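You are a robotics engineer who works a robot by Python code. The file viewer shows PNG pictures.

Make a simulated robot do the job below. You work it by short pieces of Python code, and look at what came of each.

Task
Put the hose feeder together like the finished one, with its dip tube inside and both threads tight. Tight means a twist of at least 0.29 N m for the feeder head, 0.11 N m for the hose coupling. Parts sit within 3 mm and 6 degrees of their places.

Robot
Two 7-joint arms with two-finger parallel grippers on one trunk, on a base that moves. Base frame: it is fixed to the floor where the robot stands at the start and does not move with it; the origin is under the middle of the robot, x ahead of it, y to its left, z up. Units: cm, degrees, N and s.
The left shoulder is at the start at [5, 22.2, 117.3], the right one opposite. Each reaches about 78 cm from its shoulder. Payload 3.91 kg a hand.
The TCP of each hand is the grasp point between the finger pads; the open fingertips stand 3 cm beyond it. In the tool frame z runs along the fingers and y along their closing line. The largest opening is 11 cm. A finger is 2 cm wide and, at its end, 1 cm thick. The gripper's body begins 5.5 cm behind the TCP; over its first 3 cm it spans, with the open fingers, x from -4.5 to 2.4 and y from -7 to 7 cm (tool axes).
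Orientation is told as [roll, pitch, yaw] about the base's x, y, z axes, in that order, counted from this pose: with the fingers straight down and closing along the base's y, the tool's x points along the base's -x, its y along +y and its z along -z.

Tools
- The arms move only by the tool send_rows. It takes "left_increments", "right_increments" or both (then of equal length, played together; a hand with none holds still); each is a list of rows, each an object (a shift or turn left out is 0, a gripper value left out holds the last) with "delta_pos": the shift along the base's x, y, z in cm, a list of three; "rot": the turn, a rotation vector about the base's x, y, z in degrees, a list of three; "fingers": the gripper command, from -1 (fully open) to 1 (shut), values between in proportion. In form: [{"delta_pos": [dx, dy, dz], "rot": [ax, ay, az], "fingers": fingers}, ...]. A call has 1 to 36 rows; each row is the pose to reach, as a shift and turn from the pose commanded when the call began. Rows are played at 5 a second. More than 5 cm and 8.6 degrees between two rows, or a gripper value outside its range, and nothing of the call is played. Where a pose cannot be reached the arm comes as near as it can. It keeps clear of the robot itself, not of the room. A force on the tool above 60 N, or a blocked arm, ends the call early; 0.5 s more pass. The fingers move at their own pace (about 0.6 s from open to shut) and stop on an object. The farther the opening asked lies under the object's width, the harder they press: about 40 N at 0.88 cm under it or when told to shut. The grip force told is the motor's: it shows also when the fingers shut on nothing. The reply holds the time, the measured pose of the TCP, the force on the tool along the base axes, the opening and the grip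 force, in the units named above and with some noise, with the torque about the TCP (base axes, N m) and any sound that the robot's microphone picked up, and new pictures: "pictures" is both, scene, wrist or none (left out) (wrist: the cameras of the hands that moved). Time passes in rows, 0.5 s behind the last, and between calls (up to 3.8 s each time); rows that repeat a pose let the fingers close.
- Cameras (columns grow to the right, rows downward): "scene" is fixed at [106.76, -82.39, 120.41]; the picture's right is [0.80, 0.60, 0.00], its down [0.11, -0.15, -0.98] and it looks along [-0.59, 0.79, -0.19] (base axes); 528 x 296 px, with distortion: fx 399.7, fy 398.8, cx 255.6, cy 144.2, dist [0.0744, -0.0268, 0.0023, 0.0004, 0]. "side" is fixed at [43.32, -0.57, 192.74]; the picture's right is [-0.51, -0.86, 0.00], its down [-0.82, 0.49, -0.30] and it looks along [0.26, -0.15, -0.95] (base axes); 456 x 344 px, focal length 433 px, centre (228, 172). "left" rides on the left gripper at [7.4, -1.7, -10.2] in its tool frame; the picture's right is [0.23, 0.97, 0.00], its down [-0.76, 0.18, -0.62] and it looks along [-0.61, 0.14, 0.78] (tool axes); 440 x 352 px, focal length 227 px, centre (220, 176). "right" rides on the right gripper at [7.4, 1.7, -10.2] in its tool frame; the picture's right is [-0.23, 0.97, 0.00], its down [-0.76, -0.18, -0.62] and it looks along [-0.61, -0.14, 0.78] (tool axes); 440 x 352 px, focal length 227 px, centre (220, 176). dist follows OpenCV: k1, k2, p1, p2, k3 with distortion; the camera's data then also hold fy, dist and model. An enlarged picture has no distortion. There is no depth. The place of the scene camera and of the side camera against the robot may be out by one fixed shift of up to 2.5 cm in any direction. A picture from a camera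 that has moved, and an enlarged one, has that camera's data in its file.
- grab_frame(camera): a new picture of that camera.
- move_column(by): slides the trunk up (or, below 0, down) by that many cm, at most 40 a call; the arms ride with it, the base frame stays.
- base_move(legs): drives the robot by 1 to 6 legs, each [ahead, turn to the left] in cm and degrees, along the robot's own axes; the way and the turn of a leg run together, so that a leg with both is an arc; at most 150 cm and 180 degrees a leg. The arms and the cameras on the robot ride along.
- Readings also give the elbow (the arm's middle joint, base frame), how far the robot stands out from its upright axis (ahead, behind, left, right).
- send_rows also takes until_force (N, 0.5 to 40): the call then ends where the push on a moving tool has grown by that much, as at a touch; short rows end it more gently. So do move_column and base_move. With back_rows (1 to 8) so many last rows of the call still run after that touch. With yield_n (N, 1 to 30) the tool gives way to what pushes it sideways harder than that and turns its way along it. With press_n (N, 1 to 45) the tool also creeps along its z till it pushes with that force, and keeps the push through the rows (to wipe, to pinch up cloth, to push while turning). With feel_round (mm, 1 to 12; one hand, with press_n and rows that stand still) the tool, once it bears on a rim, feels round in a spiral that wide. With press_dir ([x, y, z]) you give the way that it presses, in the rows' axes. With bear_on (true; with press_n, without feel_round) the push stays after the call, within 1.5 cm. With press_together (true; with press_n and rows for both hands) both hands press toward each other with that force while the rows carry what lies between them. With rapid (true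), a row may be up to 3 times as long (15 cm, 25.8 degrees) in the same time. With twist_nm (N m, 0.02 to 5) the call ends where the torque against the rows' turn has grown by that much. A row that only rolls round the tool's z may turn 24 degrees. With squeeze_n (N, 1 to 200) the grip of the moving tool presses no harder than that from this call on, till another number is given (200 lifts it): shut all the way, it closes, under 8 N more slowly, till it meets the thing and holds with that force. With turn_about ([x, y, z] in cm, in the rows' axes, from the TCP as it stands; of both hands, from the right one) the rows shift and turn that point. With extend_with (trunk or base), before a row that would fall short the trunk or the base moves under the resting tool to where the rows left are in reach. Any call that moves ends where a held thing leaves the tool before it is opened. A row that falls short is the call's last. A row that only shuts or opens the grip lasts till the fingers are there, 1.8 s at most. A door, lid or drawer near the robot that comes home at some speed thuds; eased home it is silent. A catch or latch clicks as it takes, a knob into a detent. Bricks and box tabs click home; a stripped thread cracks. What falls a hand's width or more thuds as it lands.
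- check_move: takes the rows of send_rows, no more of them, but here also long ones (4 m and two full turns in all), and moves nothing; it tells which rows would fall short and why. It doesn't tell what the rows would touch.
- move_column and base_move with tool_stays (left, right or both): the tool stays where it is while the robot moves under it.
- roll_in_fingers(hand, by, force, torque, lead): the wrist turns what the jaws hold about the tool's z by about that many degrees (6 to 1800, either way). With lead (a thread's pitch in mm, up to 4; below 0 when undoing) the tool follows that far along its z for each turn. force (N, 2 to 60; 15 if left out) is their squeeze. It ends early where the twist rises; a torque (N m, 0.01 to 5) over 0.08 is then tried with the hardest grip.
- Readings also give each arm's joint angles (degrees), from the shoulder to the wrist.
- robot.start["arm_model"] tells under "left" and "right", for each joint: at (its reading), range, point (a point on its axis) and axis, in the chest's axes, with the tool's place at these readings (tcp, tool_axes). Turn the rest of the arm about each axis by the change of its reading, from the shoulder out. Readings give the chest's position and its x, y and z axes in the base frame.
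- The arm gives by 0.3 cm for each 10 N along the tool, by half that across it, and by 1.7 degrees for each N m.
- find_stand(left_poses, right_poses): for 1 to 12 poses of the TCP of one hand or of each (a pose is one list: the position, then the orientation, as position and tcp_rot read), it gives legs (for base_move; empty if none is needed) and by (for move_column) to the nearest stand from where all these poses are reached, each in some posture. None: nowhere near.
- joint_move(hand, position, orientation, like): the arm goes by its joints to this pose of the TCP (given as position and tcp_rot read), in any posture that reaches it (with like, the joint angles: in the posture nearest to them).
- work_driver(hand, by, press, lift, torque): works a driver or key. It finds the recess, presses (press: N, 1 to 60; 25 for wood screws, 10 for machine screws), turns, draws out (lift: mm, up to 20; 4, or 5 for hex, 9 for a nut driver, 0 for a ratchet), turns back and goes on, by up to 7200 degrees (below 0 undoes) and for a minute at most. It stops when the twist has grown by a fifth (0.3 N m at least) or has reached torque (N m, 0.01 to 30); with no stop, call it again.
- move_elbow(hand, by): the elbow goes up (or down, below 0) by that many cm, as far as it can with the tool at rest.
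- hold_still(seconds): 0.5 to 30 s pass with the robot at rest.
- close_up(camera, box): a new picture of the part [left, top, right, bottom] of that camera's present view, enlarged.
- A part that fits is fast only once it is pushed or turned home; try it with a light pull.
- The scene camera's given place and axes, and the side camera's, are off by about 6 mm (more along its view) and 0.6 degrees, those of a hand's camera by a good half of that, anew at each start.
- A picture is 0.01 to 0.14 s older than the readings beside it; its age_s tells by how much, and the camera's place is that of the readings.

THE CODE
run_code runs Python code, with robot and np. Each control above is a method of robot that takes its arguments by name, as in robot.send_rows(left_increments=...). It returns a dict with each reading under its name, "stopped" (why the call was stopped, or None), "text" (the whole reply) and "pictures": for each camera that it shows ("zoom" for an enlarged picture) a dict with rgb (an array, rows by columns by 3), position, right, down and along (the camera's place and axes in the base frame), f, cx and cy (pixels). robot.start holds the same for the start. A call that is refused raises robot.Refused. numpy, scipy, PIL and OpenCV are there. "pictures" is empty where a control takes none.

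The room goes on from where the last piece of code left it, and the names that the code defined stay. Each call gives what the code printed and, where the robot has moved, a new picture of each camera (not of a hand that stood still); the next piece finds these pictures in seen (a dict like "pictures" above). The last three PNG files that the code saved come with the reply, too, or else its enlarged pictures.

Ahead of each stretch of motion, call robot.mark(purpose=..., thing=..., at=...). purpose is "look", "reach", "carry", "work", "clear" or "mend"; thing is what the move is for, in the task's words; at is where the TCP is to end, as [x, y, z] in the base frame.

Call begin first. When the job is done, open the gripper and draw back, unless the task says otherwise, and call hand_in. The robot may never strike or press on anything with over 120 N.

Request:
begin()

```text
The code runs in /workdir/runs/start0.
time_s: 0.0
left_position: [32.14, 11.2, 119.42]
left_tcp_rot: [0.0, 0.0, 0.0]
left_force: [-0.1, -0.9, -1.2]
left_torque: [-0.02, 0.01, 0.01]
left_grip_width: 11.04
left_gripper_force: 0.0
left_joint angles: [121.6, 36.7, -82.6, 111.7, 124.2, -103.5, 80.9]
left_elbow: [26.36, 38.38, 130.69]
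right_position: [29.1, -17.87, 119.24]
right_tcp_rot: [0.1, -0.1, 0.0]
right_force: [-0.1, 0.0, 1.3]
right_torque: [-0.03, -0.01, -0.02]
right_grip_width: 11.0
right_gripper_force: 0.1
right_joint angles: [108.9, 48.1, -64.1, 121.3, -55.6, 115.2, -95.9]
right_elbow: [24.67, -43.27, 125.1]
trunk travel left (down, up): [-41.5, 6.8]
robot x, y, heading: [-0.16, -0.22, 0.0]
stands out: [36.7, 29.3, 44.5, 50.0]
chest position: [-0.07, 0.06, 117.3]
chest axes: [[1.0, 0.0, 0.0], [0.0, 1.0, 0.0], [0.0, 0.0, 1.0]]
at 0 s; pictures: scene, right, left, side
```

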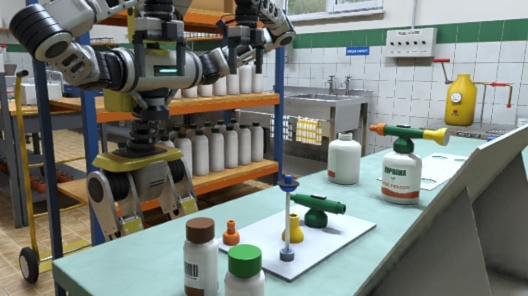

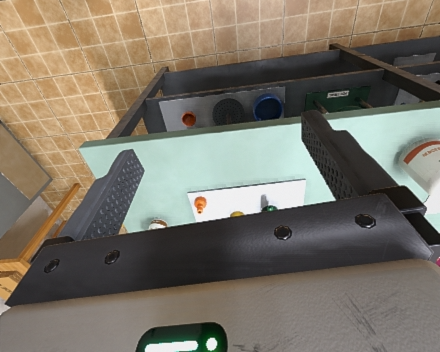

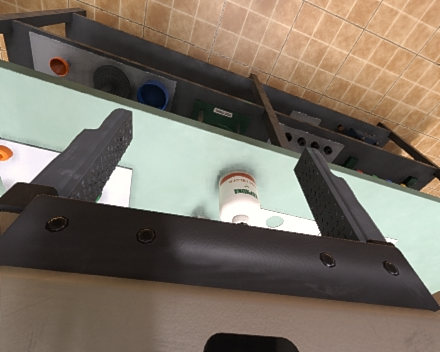

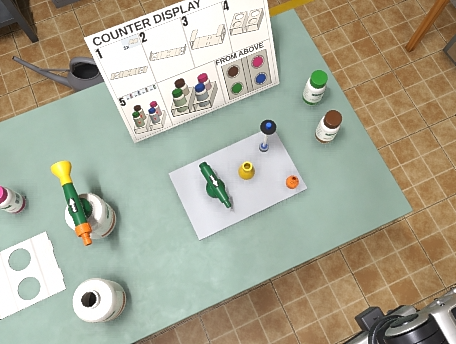

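```python
from PIL import Image
import cv2, json
print(robot.start.keys())
print(robot.start['arm_model'])
for k,v in robot.start['pictures'].items():
    print(k,{a:b for a,b in v.items() if a!='rgb'})
def zoom(cam,box,name):
    r=robot.close_up(camera=cam,box=box)
    p=r['pictures']['zoom']
    Image.fromarray(p['rgb']).save(name+'.png')
    print(name,p['rgb'].shape,{a:b for a,b in p.items() if a!='rgb'})
    return p
Z={}
Z['s1']=zoom('scene',[200,160,380,290],'s1')
Z['s2']=zoom('scene',[320,105,460,215],'s2')
Z['t1']=zoom('side',[160,110,320,240],'t1')
```

```text
dict_keys(['stopped', 'text', 'time_s', 'left_position', 'left_tcp_rot', 'left_force', 'left_torque', 'left_grip_width', 'left_gripper_force', 'left_joint angles', 'left_elbow', 'right_position', 'right_tcp_rot', 'right_force', 'right_torque', 'right_grip_width', 'right_gripper_force', 'right_joint angles', 'right_elbow', 'trunk travel left (down, up)', 'robot x, y, heading', 'stands out', 'chest position', 'chest axes', 'pictures', 'arm_model'])
{'left': {'at': [121.6, 36.72, -82.64, 111.72, 124.15, -103.54, 80.85], 'range': [[-66.0, 170.0], [-23.0, 147.0], [-147.0, 147.0], [2.0, 144.0], [-164.0, 164.0], [-115.0, 115.0], [-172.0, 172.0]], 'point': [[5.0, 15.78, 0.0], [5.0, 22.22, 0.0], [11.1, 27.56, 3.75], [26.19, 38.43, 13.34], [29.21, 30.1, 16.59], [32.22, 11.31, 21.19], [32.22, 11.3, 15.69]], 'axis': [[0.0, -1.0, 0.0], [-0.524, 0.0, 0.8517], [-0.6827, -0.5979, -0.4201], [0.585, -0.1027, -0.8045], [-0.1541, 0.9598, -0.2346], [-0.9874, -0.1585, 0.0001], [0.0, 0.0005, 1.0]], 'slides': [False, False, False, False, False, False, False], 'tcp': [32.22, 11.3, 2.19], 'tool_axes': [[-1.0, 0.0006, 0.0], [0.0006, 1.0, -0.0005], [0.0, -0.0005, -1.0]]}, 'right': {'at': [108.86, 48.1, -64.11, 121.27, -55.6, 115.16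, -95.87], 'range': [[-66.0, 170.0], [-23.0, 147.0], [-147.0, 147.0], [2.0, 144.0], [-164.0, 164.0], [-115.0, 115.0], [-172.0, 172.0]], 'point': [[5.0, -15.78, 0.0], [5.0, -22.22, 0.0], [10.64, -28.87, 1.93], [24.79, -43.17, 7.68], [27.24, -35.53, 12.63], [29.06, -17.91, 20.98], [29.06, -17.9, 15.48]], 'axis': [[0.0, -1.0, 0.0], [0.3232, 0.0, -0.9463], [0.632, -0.7443, 0.2158], [-0.5984, -0.2917, 0.7463], [0.0929, 0.8999, 0.4262], [-0.9947, 0.1028, -0.0003], [0.0004, 0.001, -1.0]], 'slides': [False, False, False, False, False, False, False], 'tcp': [29.07, -17.89, 1.98], 'tool_axes': [[-1.0, 0.0005, -0.0004], [0.0005, 1.0, 0.001], [0.0004, 0.001, -1.0]]}}
scene {'position': array([106.76, -82.39, 120.41]), 'right': array([0.7996, 0.6005, 0.    ]), 'down': array([ 0.1119, -0.1489, -0.9825]), 'along': array([-0.59  ,  0.7856, -0.1863]), 'f': 399.7, 'cx': 255.6, 'cy': 144.2, 'fy': 398.8, 'dist': array([ 0.0744, -0.0268,  0.0023,  0.0004,  0.    ]), 'model': 'radial', 'age_s': 0.04}
right {'position': array([ 21.62, -16.11, 129.33]), 'right': array([0.2272, 0.9738, 0.0019]), 'down': array([ 0.7617, -0.1789,  0.6228]), 'along': array([ 0.6069, -0.1401, -0.7824]), 'f': 226.9, 'cx': 220.0, 'cy': 176.0, 'age_s': 0.036}
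left {'position': array([ 24.9 ,   9.55, 129.6 ]), 'right': array([-0.2262,  0.9741, -0.0017]), 'down': array([0.762 , 0.178 , 0.6226]), 'along': array([ 0.6068,  0.1396, -0.7825]), 'f': 226.9, 'cx': 220.0, 'cy': 176.0, 'age_s': 0.053}
side {'position': array([ 43.32,  -0.57, 192.74]), 'right': array([-0.5092, -0.8607,  0.    ]), 'down': array([-0.8211,  0.4857, -0.2999]), 'along': array([ 0.2581, -0.1527, -0.954 ]), 'f': 433.2, 'cx': 228.0, 'cy': 172.0, 'age_s': 0.044}
s1 (296, 528, 3) {'position': array([106.76, -82.39, 120.41]), 'right': array([0.7996, 0.6005, 0.    ]), 'down': array([ 0.1119, -0.1489, -0.9825]), 'along': array([-0.59  ,  0.7856, -0.1863]), 'f': 919.4, 'cx': 185.7, 'cy': -36.0, 'age_s': 0.04}
s2 (296, 528, 3) {'position': array([106.76, -82.39, 120.41]), 'right': array([0.7996, 0.6005, 0.    ]), 'down': array([ 0.1119, -0.1489, -0.9825]), 'along': array([-0.59  ,  0.7856, -0.1863]), 'f': 1078.5, 'cx': -93.4, 'cy': 105.7, 'age_s': 0.04}
t1 (344, 456, 3) {'position': array([ 43.32,  -0.57, 192.74]), 'right': array([-0.5092, -0.8607,  0.    ]), 'down': array([-0.8211,  0.4857, -0.2999]), 'along': array([ 0.2581, -0.1527, -0.954 ]), 'f': 1146.3, 'cx': 196.2, 'cy': 164.1, 'age_s': 0.044}
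at 0 s; pictures: s1.png, s2.png, t1.png
```

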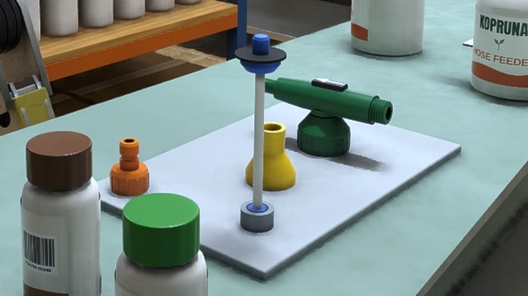

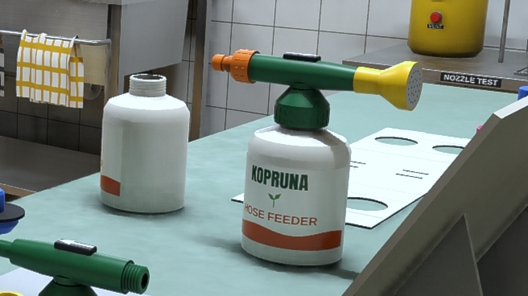

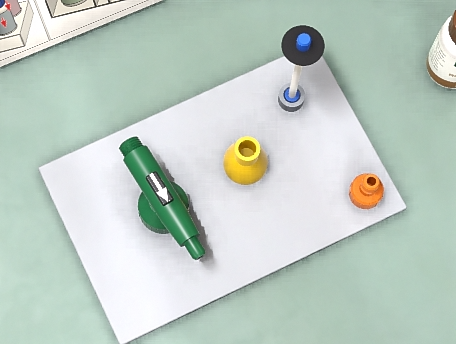

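```python
Z['s3']=zoom('scene',[265,168,355,268],'s3')
Z['s4']=zoom('scene',[365,113,453,163],'s4')
Z['t2']=zoom('side',[30,150,140,260],'t2')
```

```text
s3 (296, 528, 3) {'position': array([106.76, -82.39, 120.41]), 'right': array([0.7996, 0.6005, 0.    ]), 'down': array([ 0.1119, -0.1489, -0.9825]), 'along': array([-0.59  ,  0.7856, -0.1863]), 'f': 1191.9, 'cx': 102.5, 'cy': -70.7, 'age_s': 0.04}
s4 (296, 528, 3) {'position': array([106.76, -82.39, 120.41]), 'right': array([0.7996, 0.6005, 0.    ]), 'down': array([ 0.1119, -0.1489, -0.9825]), 'along': array([-0.59  ,  0.7856, -0.1863]), 'f': 2375.8, 'cx': -636.4, 'cy': 185.2, 'age_s': 0.04}
t2 (344, 456, 3) {'position': array([ 43.32,  -0.57, 192.74]), 'right': array([-0.5092, -0.8607,  0.    ]), 'down': array([-0.8211,  0.4857, -0.2999]), 'along': array([ 0.2581, -0.1527, -0.954 ]), 'f': 1354.8, 'cx': 675.2, 'cy': 68.8, 'age_s': 0.044}
at 0 s; pictures: s3.png, s4.png, t2.png
```

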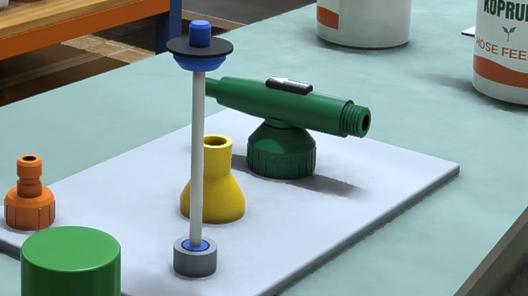

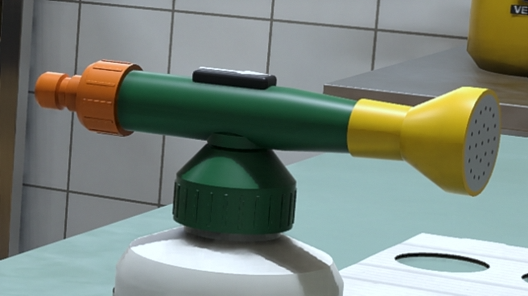

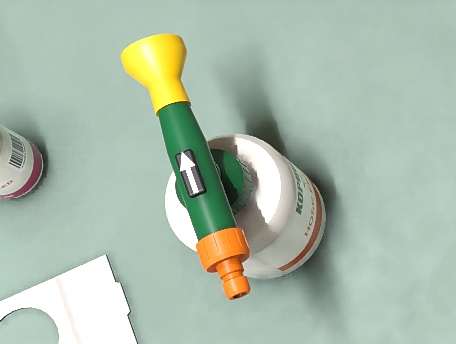

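```python
Z['s5']=zoom('scene',[275,180,363,230],'s5')
Z['s6']=zoom('scene',[215,210,315,266],'s6')
Z['s7']=zoom('scene',[300,127,400,190],'s7')
```

```text
s5 (296, 528, 3) {'position': array([106.76, -82.39, 120.41]), 'right': array([0.7996, 0.6005, 0.    ]), 'down': array([ 0.1119, -0.1489, -0.9825]), 'along': array([-0.59  ,  0.7856, -0.1863]), 'f': 2368.0, 'cx': -109.5, 'cy': -211.1, 'age_s': 0.04}
s6 (296, 528, 3) {'position': array([106.76, -82.39, 120.41]), 'right': array([0.7996, 0.6005, 0.    ]), 'down': array([ 0.1119, -0.1489, -0.9825]), 'along': array([-0.59  ,  0.7856, -0.1863]), 'f': 2119.4, 'cx': 214.4, 'cy': -346.8, 'age_s': 0.04}
s7 (296, 528, 3) {'position': array([106.76, -82.39, 120.41]), 'right': array([0.7996, 0.6005, 0.    ]), 'down': array([ 0.1119, -0.1489, -0.9825]), 'along': array([-0.59  ,  0.7856, -0.1863]), 'f': 1877.1, 'cx': -176.1, 'cy': 81.0, 'age_s': 0.04}
at 0 s; pictures: s5.png, s6.png, s7.png
```

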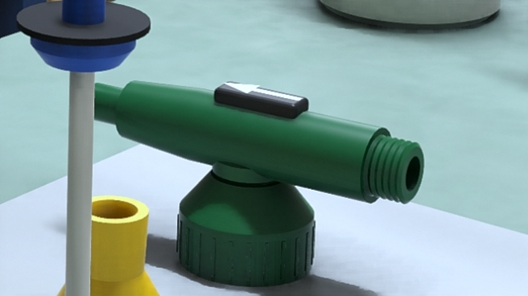

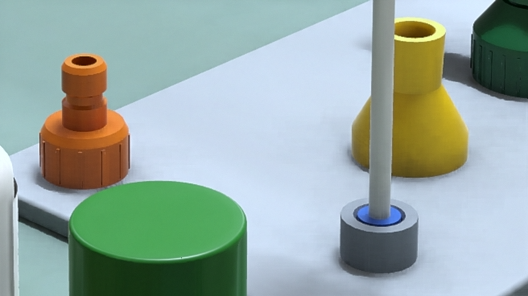

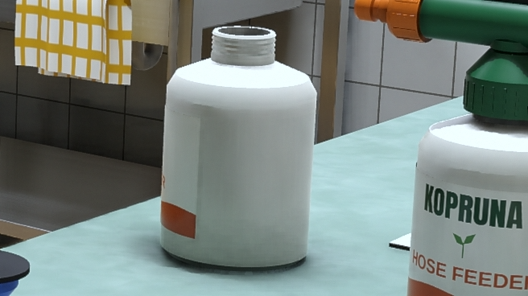

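```python
Z['t3']=zoom('side',[180,155,256,213],'t3')
Z['t4']=zoom('side',[230,112,320,196],'t4')
Z['t5']=zoom('side',[60,270,136,328],'t5')
```

```text
t3 (344, 456, 3) {'position': array([ 43.32,  -0.57, 192.74]), 'right': array([-0.5092, -0.8607,  0.    ]), 'down': array([-0.8211,  0.4857, -0.2999]), 'along': array([ 0.2581, -0.1527, -0.954 ]), 'f': 2569.4, 'cx': 287.3, 'cy': 100.8, 'age_s': 0.044}
t4 (344, 456, 3) {'position': array([ 43.32,  -0.57, 192.74]), 'right': array([-0.5092, -0.8607,  0.    ]), 'down': array([-0.8211,  0.4857, -0.2999]), 'along': array([ 0.2581, -0.1527, -0.954 ]), 'f': 1774.1, 'cx': 35.5, 'cy': 245.7, 'age_s': 0.044}
t5 (344, 456, 3) {'position': array([ 43.32,  -0.57, 192.74]), 'right': array([-0.5092, -0.8607,  0.    ]), 'down': array([-0.8211,  0.4857, -0.2999]), 'along': array([ 0.2581, -0.1527, -0.954 ]), 'f': 2569.4, 'cx': 999.0, 'cy': -581.2, 'age_s': 0.044}
at 0 s; pictures: t3.png, t4.png, t5.png
```

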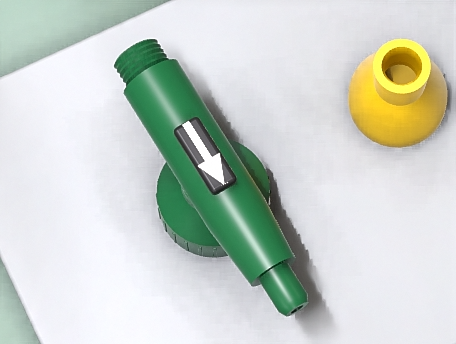

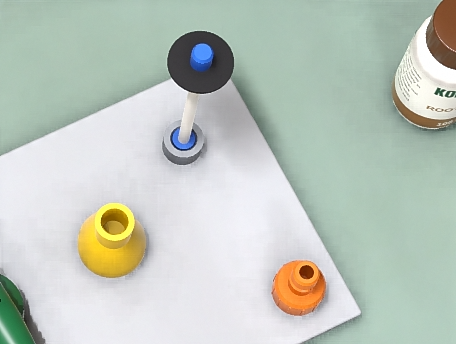

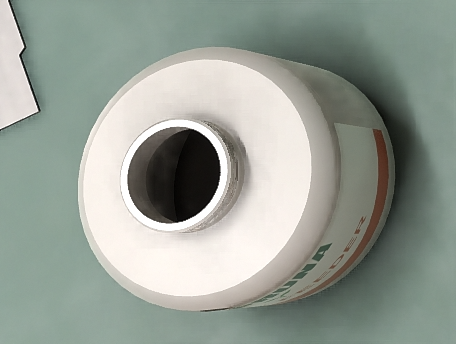

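```python
def ray(p,u,v):
    if 'dist' in p:
        K=np.array([[p['f'],0,p['cx']],[0,p['fy'],p['cy']],[0,0,1]])
        x,y=cv2.undistortPoints(np.array([[[u,v]]],float),K,np.array(p['dist']))[0,0]
    else:
        x=(u-p['cx'])/p['f']; y=(v-p['cy'])/p.get('fy',p['f'])
    d=x*np.array(p['right'])+y*np.array(p['down'])+np.array(p['along'])
    return np.array(p['position'],float),d/np.linalg.norm(d)
def tri(*obs):
    A=np.zeros((3,3));b=np.zeros(3);rs=[]
    for p,u,v in obs:
        o,d=ray(p,u,v);M=np.eye(3)-np.outer(d,d);A+=M;b+=M@o;rs.append((o,M))
    X=np.linalg.solve(A,b)
    return X,[round(float(np.linalg.norm(M@(X-o))),2) for o,M in rs]
def onz(p,u,v,z):
    o,d=ray(p,u,v);return o+d*(z-o[2])/d[2]
def proj(p,X):
    d=np.array(X,float)-p['position'];z=d@p['along']
    return np.array([p['cx']+p['f']*(d@p['right'])/z,p['cy']+p.get('fy',p['f'])*(d@p['down'])/z])
np.set_printoptions(precision=2,suppress=True)
print('tube top',tri((Z['s3'],200,24),(Z['t4'],202,53)))
print('stand top',tri((Z['s6'],379,213),(Z['t4'],183,138)))
print('rose top',tri((Z['s6'],414,29),(Z['t4'],115,222)))
print('coupl top',tri((Z['s6'],84,61),(Z['t4'],306.5,272)))
print('jar top',tri((Z['s7'],244,32),(Z['t5'],175,176)))
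print('arrow tip',tri((Z['s5'],226,86),(Z['t3'],223,184)))
print('arrow tail',tri((Z['s5'],299,100),(Z['t3'],187,123)))
print('fin arrow tip',tri((Z['s4'],267,74),(Z['t2'],184,151)))
print('fin arrow tail',tri((Z['s4'],200,70),(Z['t2'],198,193)))
print('tray corner',tri((Z['s1'],461,145),(Z['t1'],39,168)))
print('tray corner',tri((Z['s1'],266,275),(Z['t4'],228,66)))
S0=robot.start['pictures']
print('coupl top R',tri((Z['s6'],84,61),(Z['t4'],306.5,272),(S0['right'],200,212)))
Z['r0']=zoom('right',[180,170,310,230],'r0')
Z['l0']=zoom('left',[200,165,280,229],'l0')
Z['l1']=zoom('left',[0,125,140,225],'l1')
```

```text
tube top (array([ 72.66, -28.35, 102.99]), [0.2, 0.2])
stand top (array([ 72.62, -28.35,  89.97]), [0.15, 0.15])
rose top (array([ 69.32, -21.15,  93.26]), [0.25, 0.25])
coupl top (array([ 61.01, -29.35,  92.71]), [0.19, 0.19])
jar top (array([ 59.26,  22.8 , 102.  ]), [0.35, 0.35])
arrow tip (array([ 68.36, -12.18,  94.82]), [0.25, 0.25])
arrow tail (array([ 71.23, -12.22,  94.88]), [0.22, 0.22])
fin arrow tip (array([ 78.36,  16.24, 106.73]), [0.28, 0.28])
fin arrow tail (array([ 75.46,  16.68, 106.58]), [0.34, 0.34])
tray corner (array([79.03, -4.07, 88.53]), [0.24, 0.24])
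tray corner (array([ 76.24, -33.71,  88.09]), [0.61, 0.61])
coupl top R (array([ 60.76, -29.57,  92.33]), [0.62, 0.17, 0.74])
r0 (352, 440, 3) {'position': array([ 21.62, -16.11, 129.33]), 'right': array([0.23, 0.97, 0.  ]), 'down': array([ 0.76, -0.18,  0.62]), 'along': array([ 0.61, -0.14, -0.78]), 'f': 767.9, 'cx': 135.4, 'cy': 94.8, 'age_s': 0.036}
l0 (352, 440, 3) {'position': array([ 24.9 ,   9.55, 129.6 ]), 'right': array([-0.23,  0.97, -0.  ]), 'down': array([0.76, 0.18, 0.62]), 'along': array([ 0.61,  0.14, -0.78]), 'f': 1247.8, 'cx': 110.0, 'cy': 60.5, 'age_s': 0.053}
l1 (352, 440, 3) {'position': array([ 24.9 ,   9.55, 129.6 ]), 'right': array([-0.23,  0.97, -0.  ]), 'down': array([0.76, 0.18, 0.62]), 'along': array([ 0.61,  0.14, -0.78]), 'f': 713.0, 'cx': 691.4, 'cy': 179.1, 'age_s': 0.053}
at 0 s; pictures: r0.png, l0.png, l1.png
```

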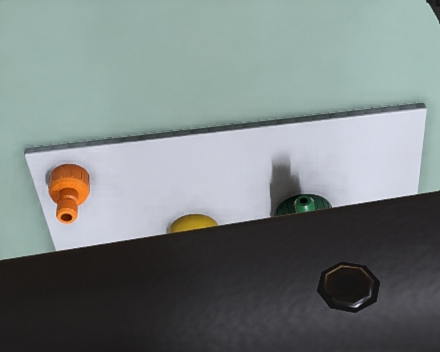

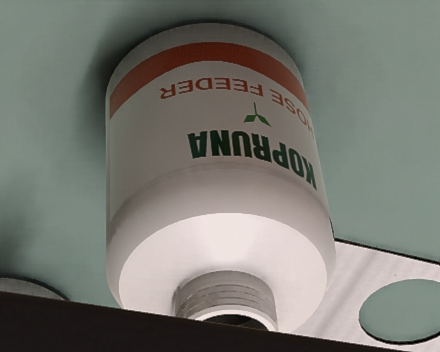

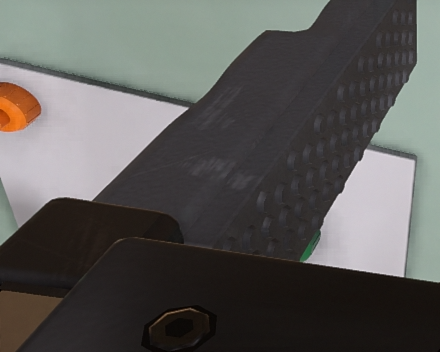

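```python
def big(p,name,s=2,marks=(),gamma=1.0,grid=True):
    im=p['rgb'].astype(np.float32)/255
    im=(im**gamma*255).astype(np.uint8)
    im=cv2.resize(im,None,fx=s,fy=s,interpolation=cv2.INTER_CUBIC)
    h,w=p['rgb'].shape[:2]
    if grid:
        for u in range(0,w,50):
            cv2.line(im,(int(u*s),0),(int(u*s),8),(255,0,0),1);cv2.putText(im,str(u),(int(u*s)+2,18),0,0.4,(255,0,0),1)
        for v in range(0,h,50):
            cv2.line(im,(0,int(v*s)),(8,int(v*s)),(255,0,0),1);cv2.putText(im,str(v),(10,int(v*s)+4),0,0.4,(255,0,0),1)
    for m in marks:
        m=np.atleast_2d(m)
        for X in m:
            if (np.array(X)-p['position'])@p['along']<=0: continue
            u,v=proj(p,X)*s-0.5
            if abs(u)<5000 and abs(v)<5000: cv2.circle(im,(int(round(u)),int(round(v))),1 if len(m)>1 else 3,(255,0,255),-1)
    Image.fromarray(im).save(name+'.png')
def cu(cam,box):
    return robot.close_up(camera=cam,box=[float(b) for b in box])['pictures']['zoom']
Z['h1']=cu('scene',[20,90,280,250]);big(Z['h1'],'a',gamma=0.7)
Z['h2']=cu('scene',[0,0,320,180]);big(Z['h2'],'b',gamma=0.7)
big(S0['side'],'c')
```

```text
at 0 s; pictures: a.png, b.png, c.png
```

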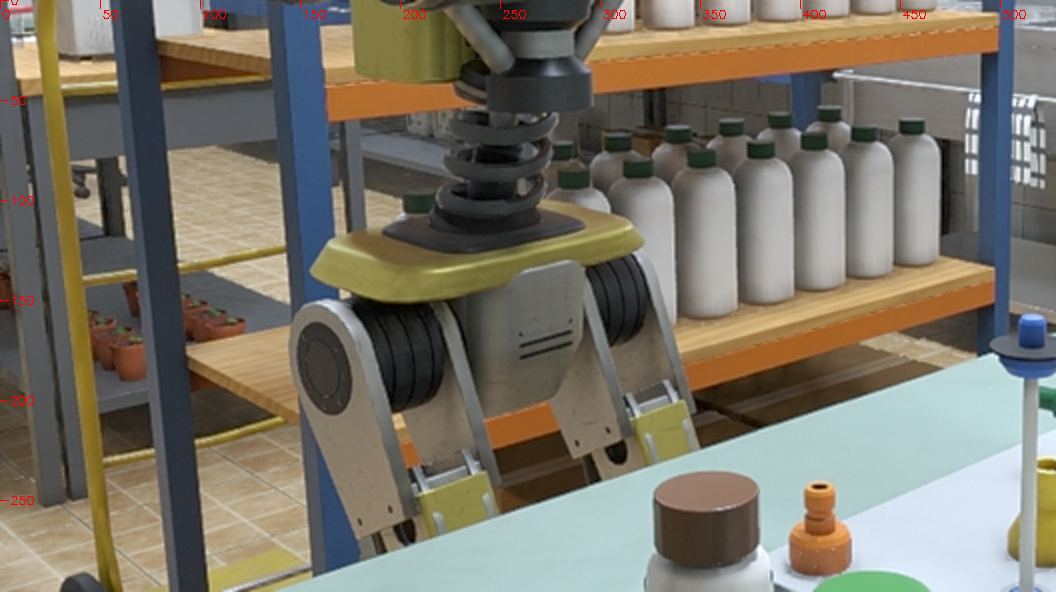

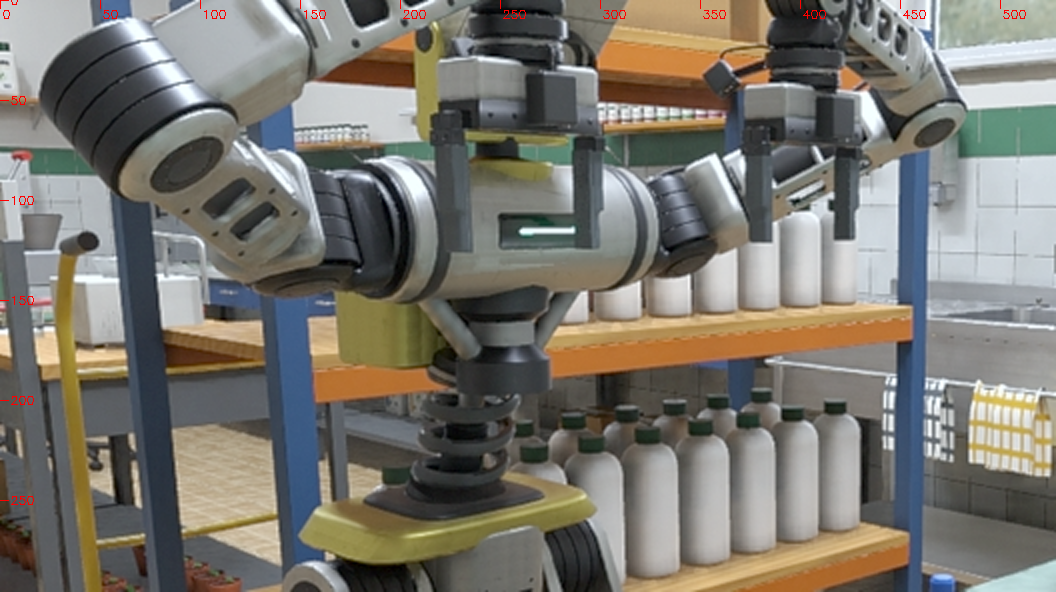

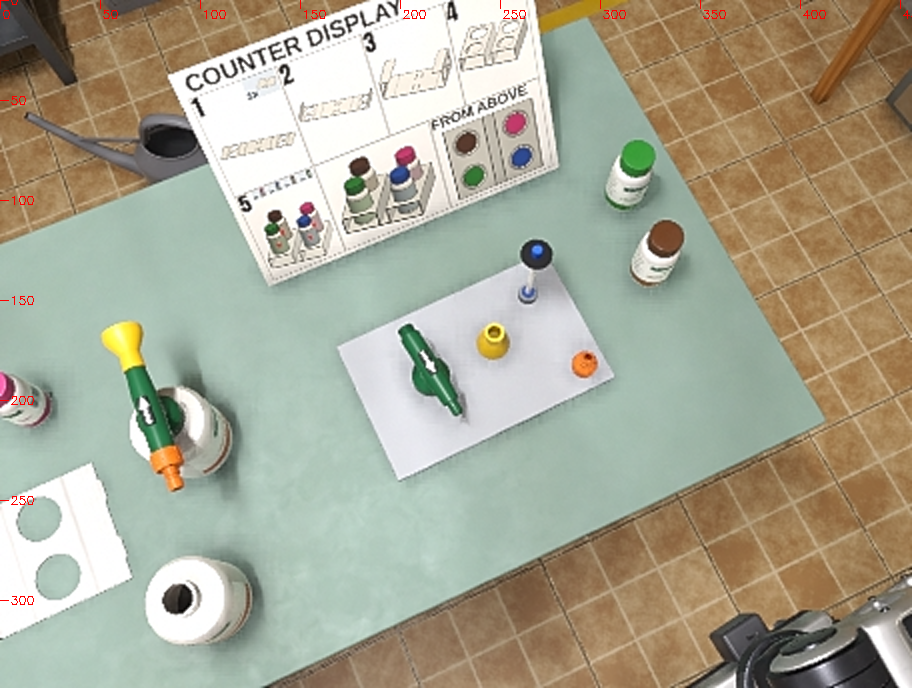

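```python
from scipy.spatial.transform import Rotation as Rot
R0=np.array([[-1,0,0],[0,1,0],[0,0,-1.]])
def Rrpy(rpy): return Rot.from_euler('xyz',rpy,degrees=True).as_matrix()@R0
def rpyR(R): return Rot.from_matrix(R@R0.T).as_euler('xyz',degrees=True)
def pose(r,h): return np.array(r[h+'_position'],float),Rrpy(r[h+'_tcp_rot'])
def tips(r,h):
    p,R=pose(r,h);w=r[h+'_grip_width']/2
    return np.array([p+R@np.array([sx,sy*(w+t),3]) for sx in(-1,1) for sy in(-1,1) for t in (0,1)])
st=robot.start
Z['hr']=cu('scene',[115,25,215,81]);big(Z['hr'],'a',gamma=0.6,marks=[tips(st,'right')])
Z['hl']=cu('scene',[185,14,295,76]);big(Z['hl'],'b',gamma=0.6,marks=[tips(st,'left'),S0['left']['position']])
Z['hs']=cu('side',[340,286,416,344]);big(Z['hs'],'c',gamma=0.6,marks=[tips(st,'right')])
for uv in [(412,210),(133,343),(292,8),(135,143),(279,84)]: print(onz(S0['side'],*uv,87.6))
```

```text
[ 40.08 -51.59  87.6 ]
[47.8  21.76 87.6 ]
[105.08 -58.58  87.6 ]
[90.87 -0.62 87.6 ]
[ 86.28 -42.09  87.6 ]
at 0 s; pictures: a.png, b.png, c.png
```

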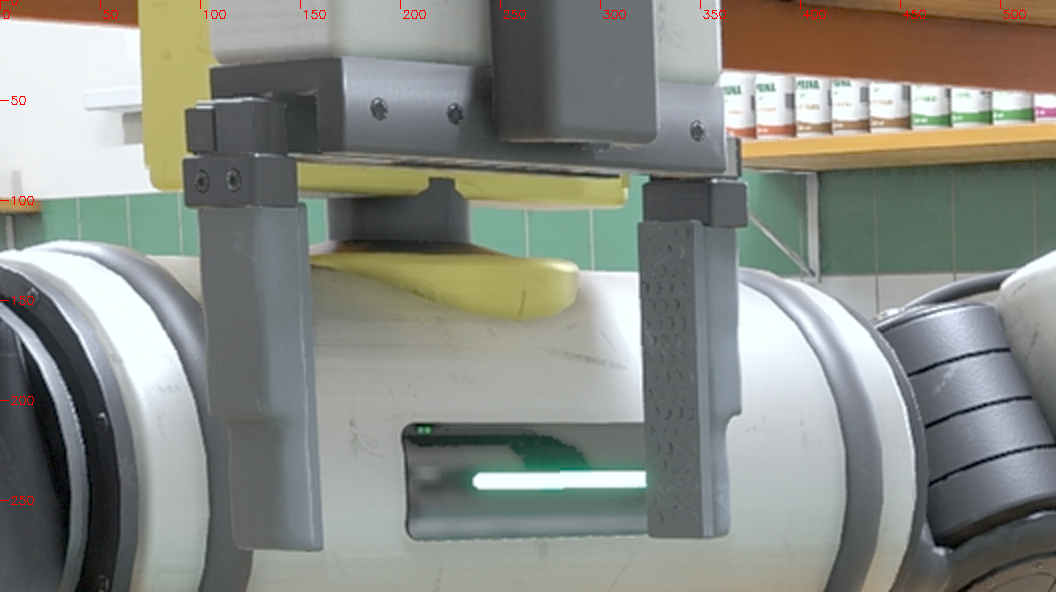

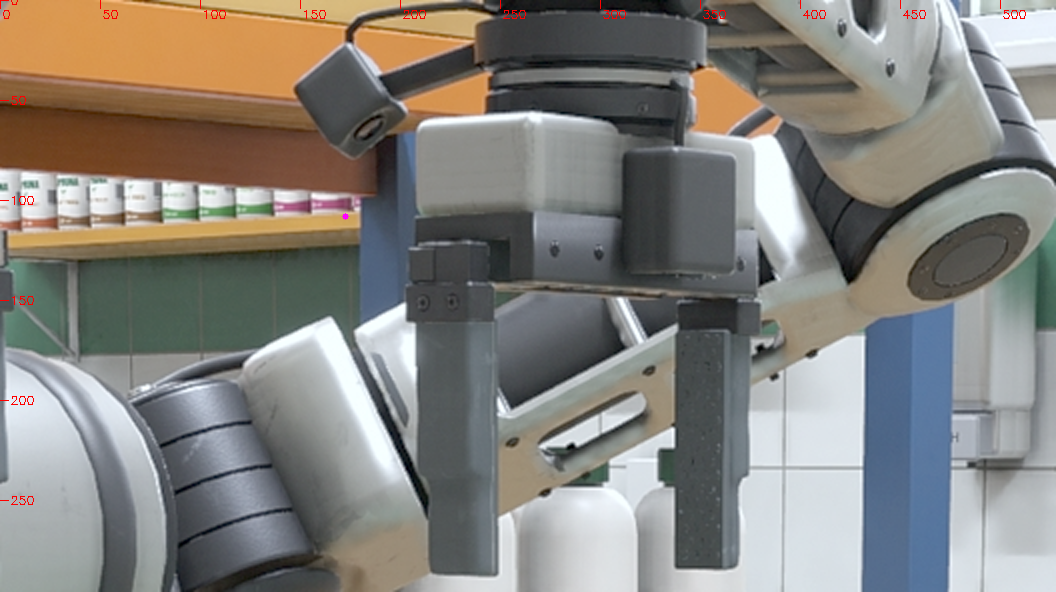

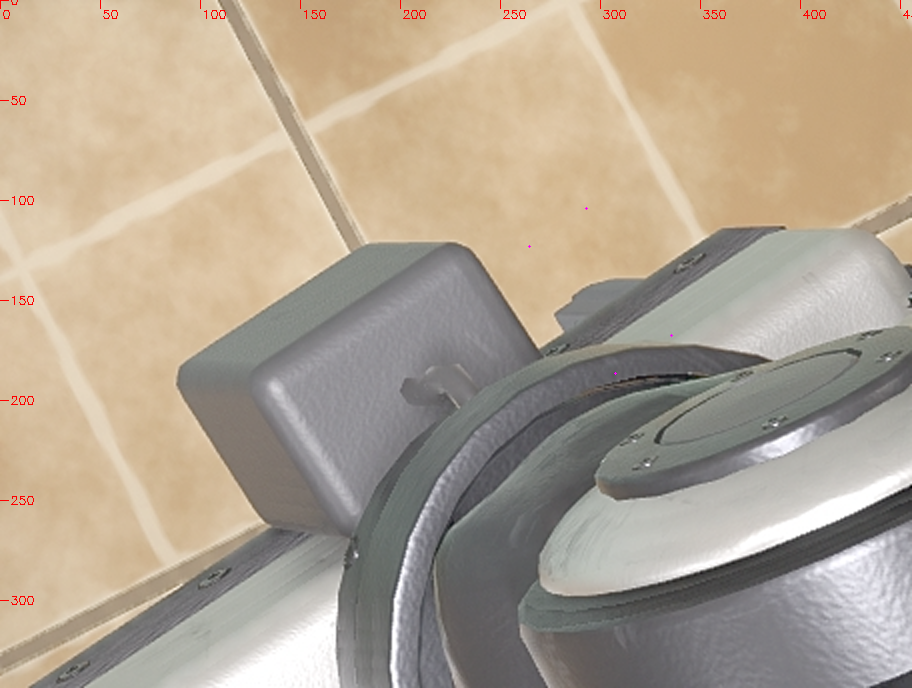

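```python
Z['r1']=cu('right',[70,120,220,240]);big(Z['r1'],'a',gamma=0.7)
Z['r2']=cu('right',[230,100,380,220]);big(Z['r2'],'b',gamma=0.7)
Z['t6']=cu('side',[160,122,320,243]);big(Z['t6'],'c')
```

```text
at 0 s; pictures: a.png, b.png, c.png
```

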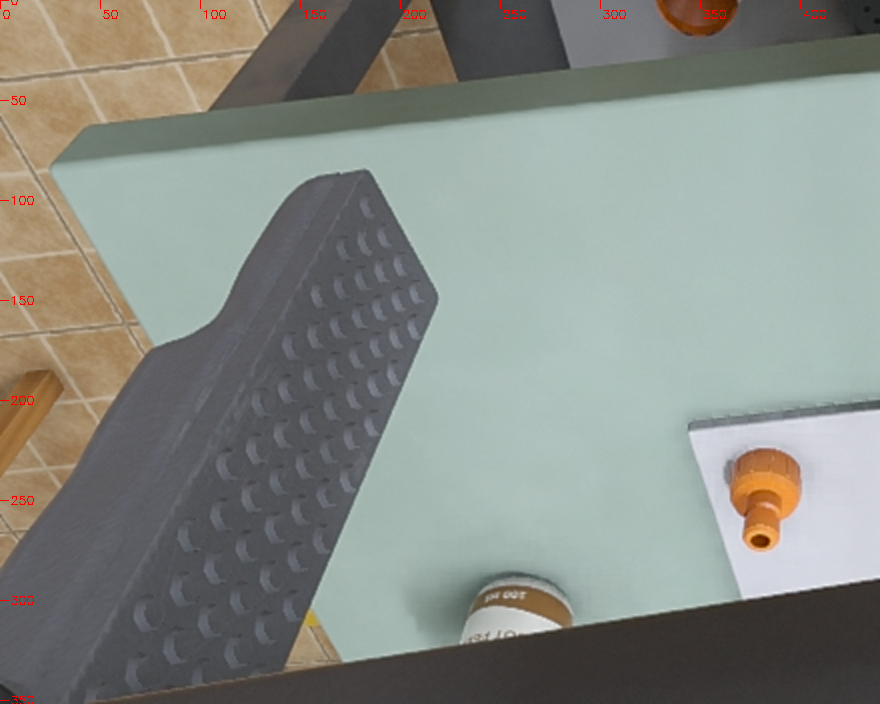

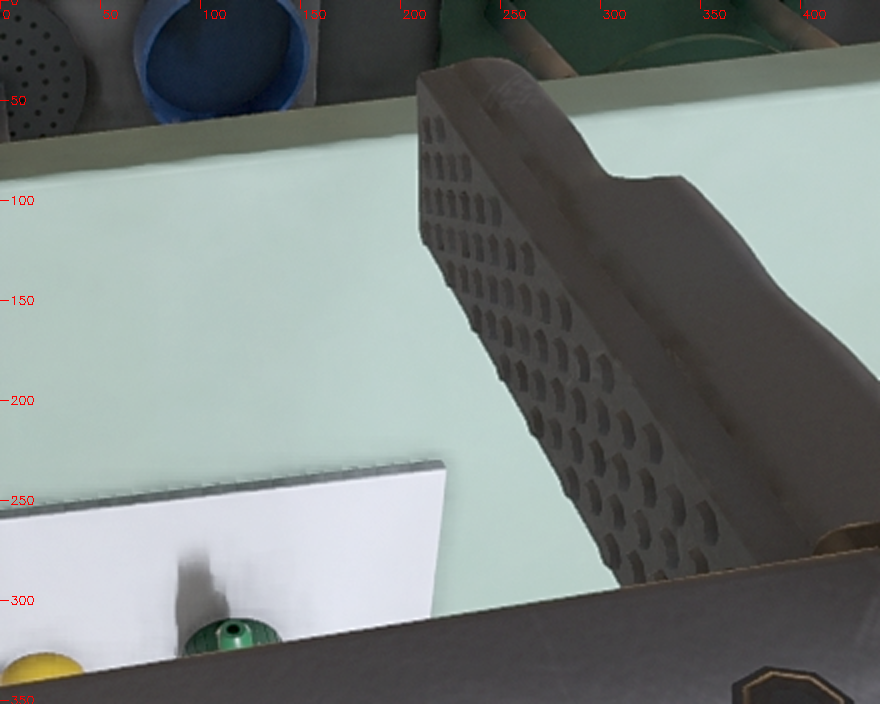

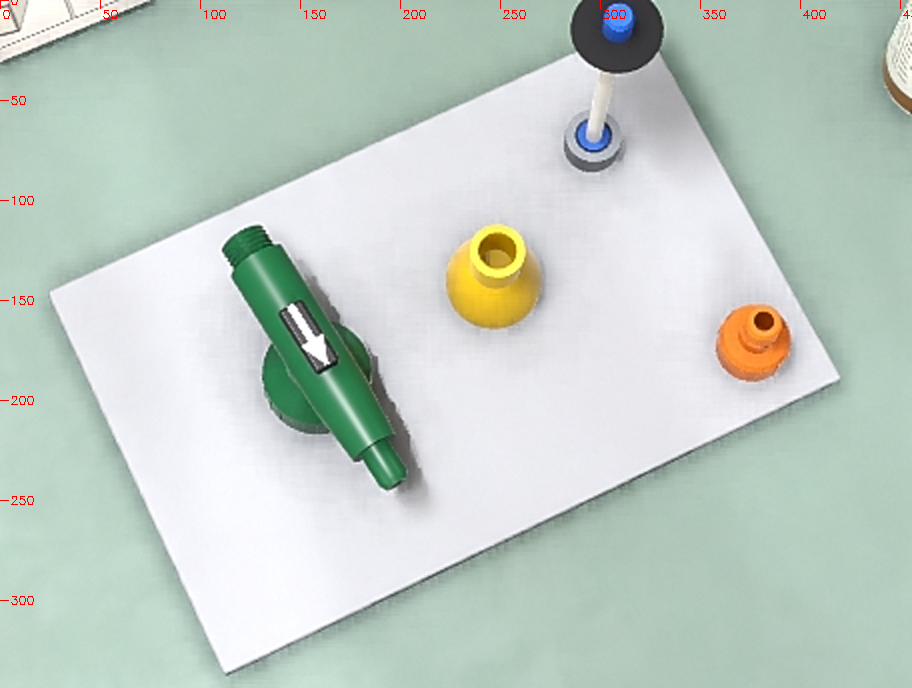

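```python
Z['l2']=cu('left',[0,95,150,215]);big(Z['l2'],'a',gamma=0.7)
Z['l3']=cu('left',[205,135,335,239]);big(Z['l3'],'b',gamma=0.7)
Z['s8']=cu('scene',[30,110,400,296]);big(Z['s8'],'c')
```

```text
at 0 s; pictures: a.png, b.png, c.png
```

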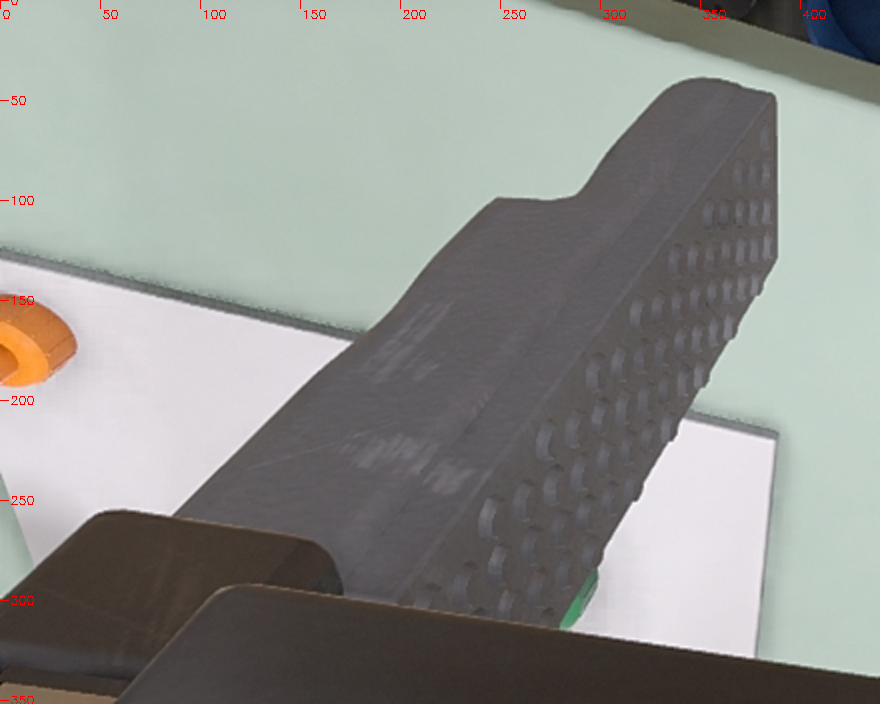

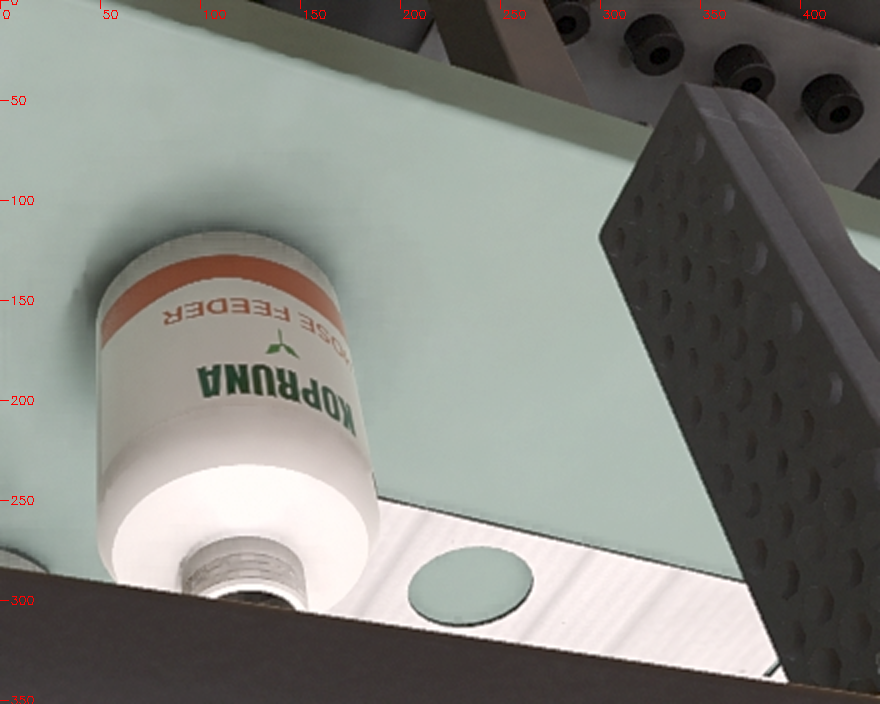

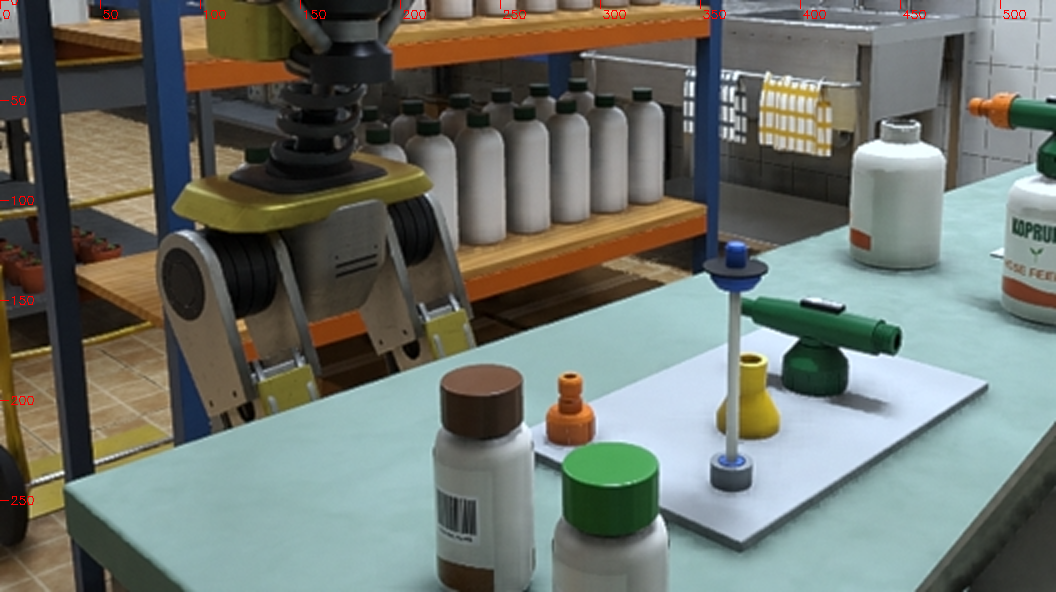

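```python
from scipy.optimize import least_squares
def camname(p):
    if 'cam' in p: return p['cam']
    if np.allclose(p['position'],S0['scene']['position'],atol=0.3): return 'scene'
    if np.allclose(p['position'],S0['side']['position'],atol=0.3): return 'side'
    raise ValueError
for k in Z:
    if k[0]=='r': Z[k]['cam']='right'
    if k[0]=='l': Z[k]['cam']='left'
S0['left']['cam']='left';S0['right']['cam']='right'
def cu(cam,box):
    r=robot.close_up(camera=cam,box=[float(b) for b in box]);p=r['pictures']['zoom'];p['cam']=cam;return p
CAMS=['scene','side','left','right']
CAL={c:np.zeros(6) for c in CAMS};CAL['shift']=np.zeros(3)
def corr(p,cal=None):
    cal=cal or CAL
    if p.get('corr'): return p
    c=camname(p);M=np.array([p['right'],p['down'],p['along']],float).T
    q=dict(p);q['position']=np.array(p['position'])+M@cal[c][:3]+(cal['shift'] if c in('scene','side') else 0)
    M2=M@Rot.from_rotvec(np.radians(cal[c][3:])).as_matrix()
    q['right'],q['down'],q['along']=M2.T;q['corr']=True;q['cam']=c
    return q
def tp(r,h,v):
    p,R=pose(r,h);return p+R@np.array(v,float)
# known points: (pic,u,v,X,sigma_cm)
KN=[(Z['hr'],279.5/2,549.5/2,tp(st,'right',[0,-6,3]),.12),(Z['hr'],689/2,536/2,tp(st,'right',[0,6,3]),.12),
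    (Z['hl'],464/2,574.5/2,tp(st,'left',[0,-6,3]),.12),(Z['hl'],706.5/2,568/2,tp(st,'left',[0,6,3]),.12),
    (Z['hs'],555/2,315/2,tp(st,'right',[-1,-5.5,3]),.15),
    (Z['r1'],368/2,168/2,tp(st,'right',[1,-5.5,3]),.12),(Z['r1'],439/2,298/2,tp(st,'right',[-1,-5.5,3]),.12),
    (Z['r2'],417/2,73/2,tp(st,'right',[1,5.5,3]),.12),(Z['r2'],420/2,238/2,tp(st,'right',[-1,5.5,3]),.12),
    (Z['l2'],776/2,93/2,tp(st,'left',[1,-5.5,3]),.12),(Z['l2'],777/2,259/2,tp(st,'left',[-1,-5.5,3]),.12),
    (Z['l3'],683/2,81/2,tp(st,'left',[1,5.5,3]),.12),(Z['l3'],598/2,237/2,tp(st,'left',[-1,5.5,3]),.12)]
FP={'tube':[(Z['s3'],200,24),(Z['t4'],202,53)],'stand':[(Z['s6'],379,213),(Z['t4'],183,138)],
 'rose':[(Z['s6'],414,29),(Z['t4'],115,222)],'coup':[(Z['s6'],84,61),(Z['t4'],306.5,272),(Z['r1'],761/2,540/2)],
 'jar':[(Z['s7'],244,32),(Z['t5'],175,176)],'atip':[(Z['s5'],226,86),(Z['t3'],223,184)],'atail':[(Z['s5'],299,100),(Z['t3'],187,123)],
 'ftail':[(Z['s4'],200,70),(Z['t2'],198,193)],
 'c1':[(Z['s8'],988/2,382/2),(Z['t6'],50/2,294/2)],
 'c2':[(Z['t6'],226/2,672/2),(Z['r2'],446/2,468/2),(Z['l2'],776/2,439/2)],
 'c3':[(Z['t6'],839/2,377/2),(Z['r1'],688/2,431/2)],
 'c4':[(Z['s8'],741/2,542/2)],
 'tab':[(Z['s8'],65/2,484/2),(S0['side'],412.5,209.5),(Z['r1'],49/2,168/2)]}
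LEVEL=[['c1','c2','c3','c4']];VERT=[('tube','stand')]
def angres(p,u,v,X):
    z=(X-p['position'])@p['along'];return (proj(p,X)-[u,v])/p['f']*z
def BA(show=True):
    names=list(FP)
    x0=np.concatenate([CAL[c] for c in CAMS]+[CAL['shift']]+[tri(*[(corr(p),u,v) for p,u,v in FP[n]])[0] if len(FP[n])>1 else onz(corr(FP[n][0][0]),*FP[n][0][1:],86) for n in names])
    def un(x):
        cal={c:x[6*i:6*i+6] for i,c in enumerate(CAMS)};cal['shift']=x[24:27]
        return cal,{n:x[27+3*i:30+3*i] for i,n in enumerate(names)}
    def f(x):
        cal,P=un(x);r=[]
        for c in CAMS:
            r+=list(cal[c]/(np.array([.4,.4,.7,.4,.4,.4])*(1 if c in('scene','side') else .55)))
        r+=list(cal['shift']/2)
        for p,u,v,X,s in KN: r+=list(angres(corr(p,cal),u,v,X)/s)
        for n in names:
            for p,u,v in FP[n]: r+=list(angres(corr(p,cal),u,v,P[n])/(.06 if camname(p) in('scene','side') and n!='tab' else .12))
        for L in LEVEL: r+=[(P[a][2]-P[L[0]][2])/.02 for a in L[1:]]
        for a,b in VERT: r+=list((P[a]-P[b])[:2]/.15)
        return np.array(r)
    s=least_squares(f,x0);cal,P=un(s.x);CAL.update(cal)
    if show:
        print('cost',s.cost,cal)
        for p,u,v,X,sg in KN: print(camname(p),angres(corr(p),u,v,X),end='; ')
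        print()
        for n in names: print(n,P[n],[angres(corr(p),u,v,P[n]) for p,u,v in FP[n]])
    return P
P=BA()
```

```text
cost 5.485486866698918 {'scene': array([-0.05, -0.02,  0.07, -0.4 , -0.3 , -0.15]), 'side': array([-0.02, -0.04,  0.3 ,  0.02,  0.06, -0.07]), 'left': array([-0.02, -0.23,  0.26,  0.08,  0.  ,  0.04]), 'right': array([ 0.2 , -0.05,  0.09,  0.01,  0.03, -0.01]), 'shift': array([ 0.42, -0.6 , -1.52])}
scene [ 0.01 -0.06]; scene [ 0.01 -0.02]; scene [-0.03  0.04]; scene [-0.03  0.06]; side [-0.04 -0.07]; right [-0.02 -0.05]; right [0.03 0.03]; right [ 0.04 -0.03]; right [0.03 0.01]; left [ 0.02 -0.06]; left [0.03 0.  ]; left [-0.02 -0.03]; left [-0.04  0.02]; 
tube [ 73.05 -29.23 101.12] [array([ 0., -0.]), array([0.01, 0.  ])]
stand [ 73.03 -29.24  88.09] [array([ 0.03, -0.  ]), array([0.02, 0.01])]
rose [ 69.7  -22.05  91.33] [array([-0.04,  0.  ]), array([-0.04, -0.02])]
coup [ 61.44 -30.29  90.75] [array([ 0.  , -0.01]), array([-0.01, -0.  ]), array([-0.04, -0.03])]
jar [59.46 21.94 99.86] [array([ 0.02, -0.  ]), array([0.01, 0.01])]
atip [ 68.7  -13.07  92.85] [array([-0.01,  0.  ]), array([-0.01, -0.  ])]
atail [ 71.57 -13.11  92.94] [array([ 0.02, -0.  ]), array([0.01, 0.01])]
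ftail [ 75.66  15.84 104.6 ] [array([ 0., -0.]), array([0., 0.])]
c1 [79.3  -4.9  86.58] [array([-0.01, -0.  ]), array([-0.01, -0.01])]
c2 [60.73 -3.39 86.58] [array([-0.,  0.]), array([-0.02,  0.03]), array([ 0.01, -0.01])]
c3 [ 58.34 -32.94  86.58] [array([-0.  , -0.01]), array([ 0.  , -0.05])]
c4 [ 77.05 -34.51  86.58] [array([-0., -0.])]
tab [ 40.59 -52.55  85.9 ] [array([0.  , 0.03]), array([0.05, 0.06]), array([0.03, 0.07])]
at 0 s; pictures: none, as the robot has not moved
```

```python
def axpt(p,u,v,A,d):
    # distance of the ray from axis (A,d) and the axial coordinate of closest approach
    o,r=ray(corr(p),u,v);d=np.array(d,float);d/=np.linalg.norm(d);n=np.cross(r,d);n/=np.linalg.norm(n)
    s=np.linalg.lstsq(np.array([d,-r]).T,o-A,rcond=None)[0]
    return round(float((o-A)@n),2),round(float(s[0]),2)
up=np.array([0,0,1.]);TZ=86.58
def rep(n,p,A,d,pts): print(n,[axpt(p,u,v,A,d) for u,v in pts])
A=np.array([*P['tube'][:2],TZ])
rep('tube nub',Z['s3'],A,up,[(189,24),(211,24),(189,44),(211,44)])
rep('disc',Z['s5'],A,up,[(16,20),(151,22),(16,26),(151,28)])
rep('plug',Z['s5'],A,up,[(31,44),(135,46),(42,58),(125,60)])
rep('tube',Z['s5'],A,up,[(69,100),(95,100)])
rep('foot',Z['s6'],A,up,[(357,214),(402,214),(341,213),(418,213),(341,255),(417,257)])
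A=np.array([*P['rose'][:2],TZ])
rep('rose',Z['s6'],A,up,[(446,30),(436,29),(443,85),(468,132),(468,155),(351,135),(351,152)])
A=np.array([*P['coup'][:2],TZ])
rep('coup',Z['s6'],A,up,[(66,61),(103,61),(61,68),(107,68),(62,88),(107,88),(62,104),(107,104),(63,123),(107,123),(46,122),(123,122),(40,132),(129,132),(40,170),(130,170)])
A=np.array([*P['jar'][:2],85.95])
rep('jar',Z['s7'],A,up,[(212,32),(276,32),(211,60),(275,62),(176,71),(309,75),(166,88),(317,93),(162,248),(307,252)])
rep('jar top',Z['t5'],A,up,[(175,119),(175,233),(175,127),(175,225)])
print('thread end',tri((corr(Z['s5']),412.5,174),(corr(Z['t3']),134,52)))
print('nose tip',tri((corr(Z['r0']),303,201),(corr(Z['t3']),297,309)))
print('cap bottom',[onz(corr(Z['s5']),u,v,TZ) for u,v in [(178,262),(313,266),(245,286)]])
print('fin coupl tip',tri((corr(Z['s4']),40,89),(corr(Z['t2']),239,296)),'fin rose face',tri((corr(Z['s4']),483,142),(corr(Z['t2']),152,45)))
Z['s9']=cu('scene',[245,168,333,218]);big(Z['s9'],'a')
big(Z['s4'],'b');Z['t7']=cu('side',[25,155,125,250]);big(Z['t7'],'c')
```

```text
tube nub [(-0.61, 14.52), (0.6, 14.55), (-0.59, 13.37), (0.62, 13.41)]
disc [(-1.88, 13.26), (1.87, 13.3), (-1.87, 13.09), (1.87, 13.13)]
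plug [(-1.45, 12.57), (1.44, 12.59), (-1.14, 12.17), (1.17, 12.18)]
tube [(-0.37, 10.96), (0.36, 10.98)]
foot [(-0.76, 1.44), (0.68, 1.5), (-1.28, 1.46), (1.19, 1.56), (-1.26, 0.0), (1.19, 0.04)]
rose [(1.17, 4.77), (0.81, 4.79), (1.11, 2.7), (2.03, 0.97), (2.06, 0.1), (-2.13, 0.67), (-2.12, 0.02)]
coup [(-0.62, 4.18), (0.66, 4.15), (-0.8, 3.93), (0.8, 3.89), (-0.78, 3.19), (0.79, 3.15), (-0.78, 2.6), (0.78, 2.56), (-0.76, 1.89), (0.78, 1.85), (-1.35, 1.95), (1.34, 1.88), (-1.56, 1.59), (1.55, 1.5), (-1.58, 0.17), (1.57, 0.08)]
jar [(-1.92, 13.83), (1.87, 13.97), (-1.91, 12.09), (1.9, 12.13), (-3.98, 11.34), (3.93, 11.44), (-4.54, 10.25), (4.45, 10.36), (-4.42, 0.05), (4.36, 0.38)]
jar top [(1.84, 15.28), (-1.84, 13.4), (1.59, 15.05), (-1.58, 13.43)]
thread end (array([ 75.78, -12.97,  91.19]), [0.04, 0.04])
nose tip (array([ 63.15, -13.25,  91.33]), [0.04, 0.04])
cap bottom [array([ 67.8 , -14.49,  86.58]), array([ 71.73, -11.93,  86.58]), array([ 70.69, -14.92,  86.58])]
fin coupl tip (array([ 68.62,  16.66, 103.04]), [0.08, 0.08]) fin rose face (array([ 87.12,  14.51, 103.04]), [0.13, 0.13])
at 0 s; pictures: a.png, b.png, c.png
```

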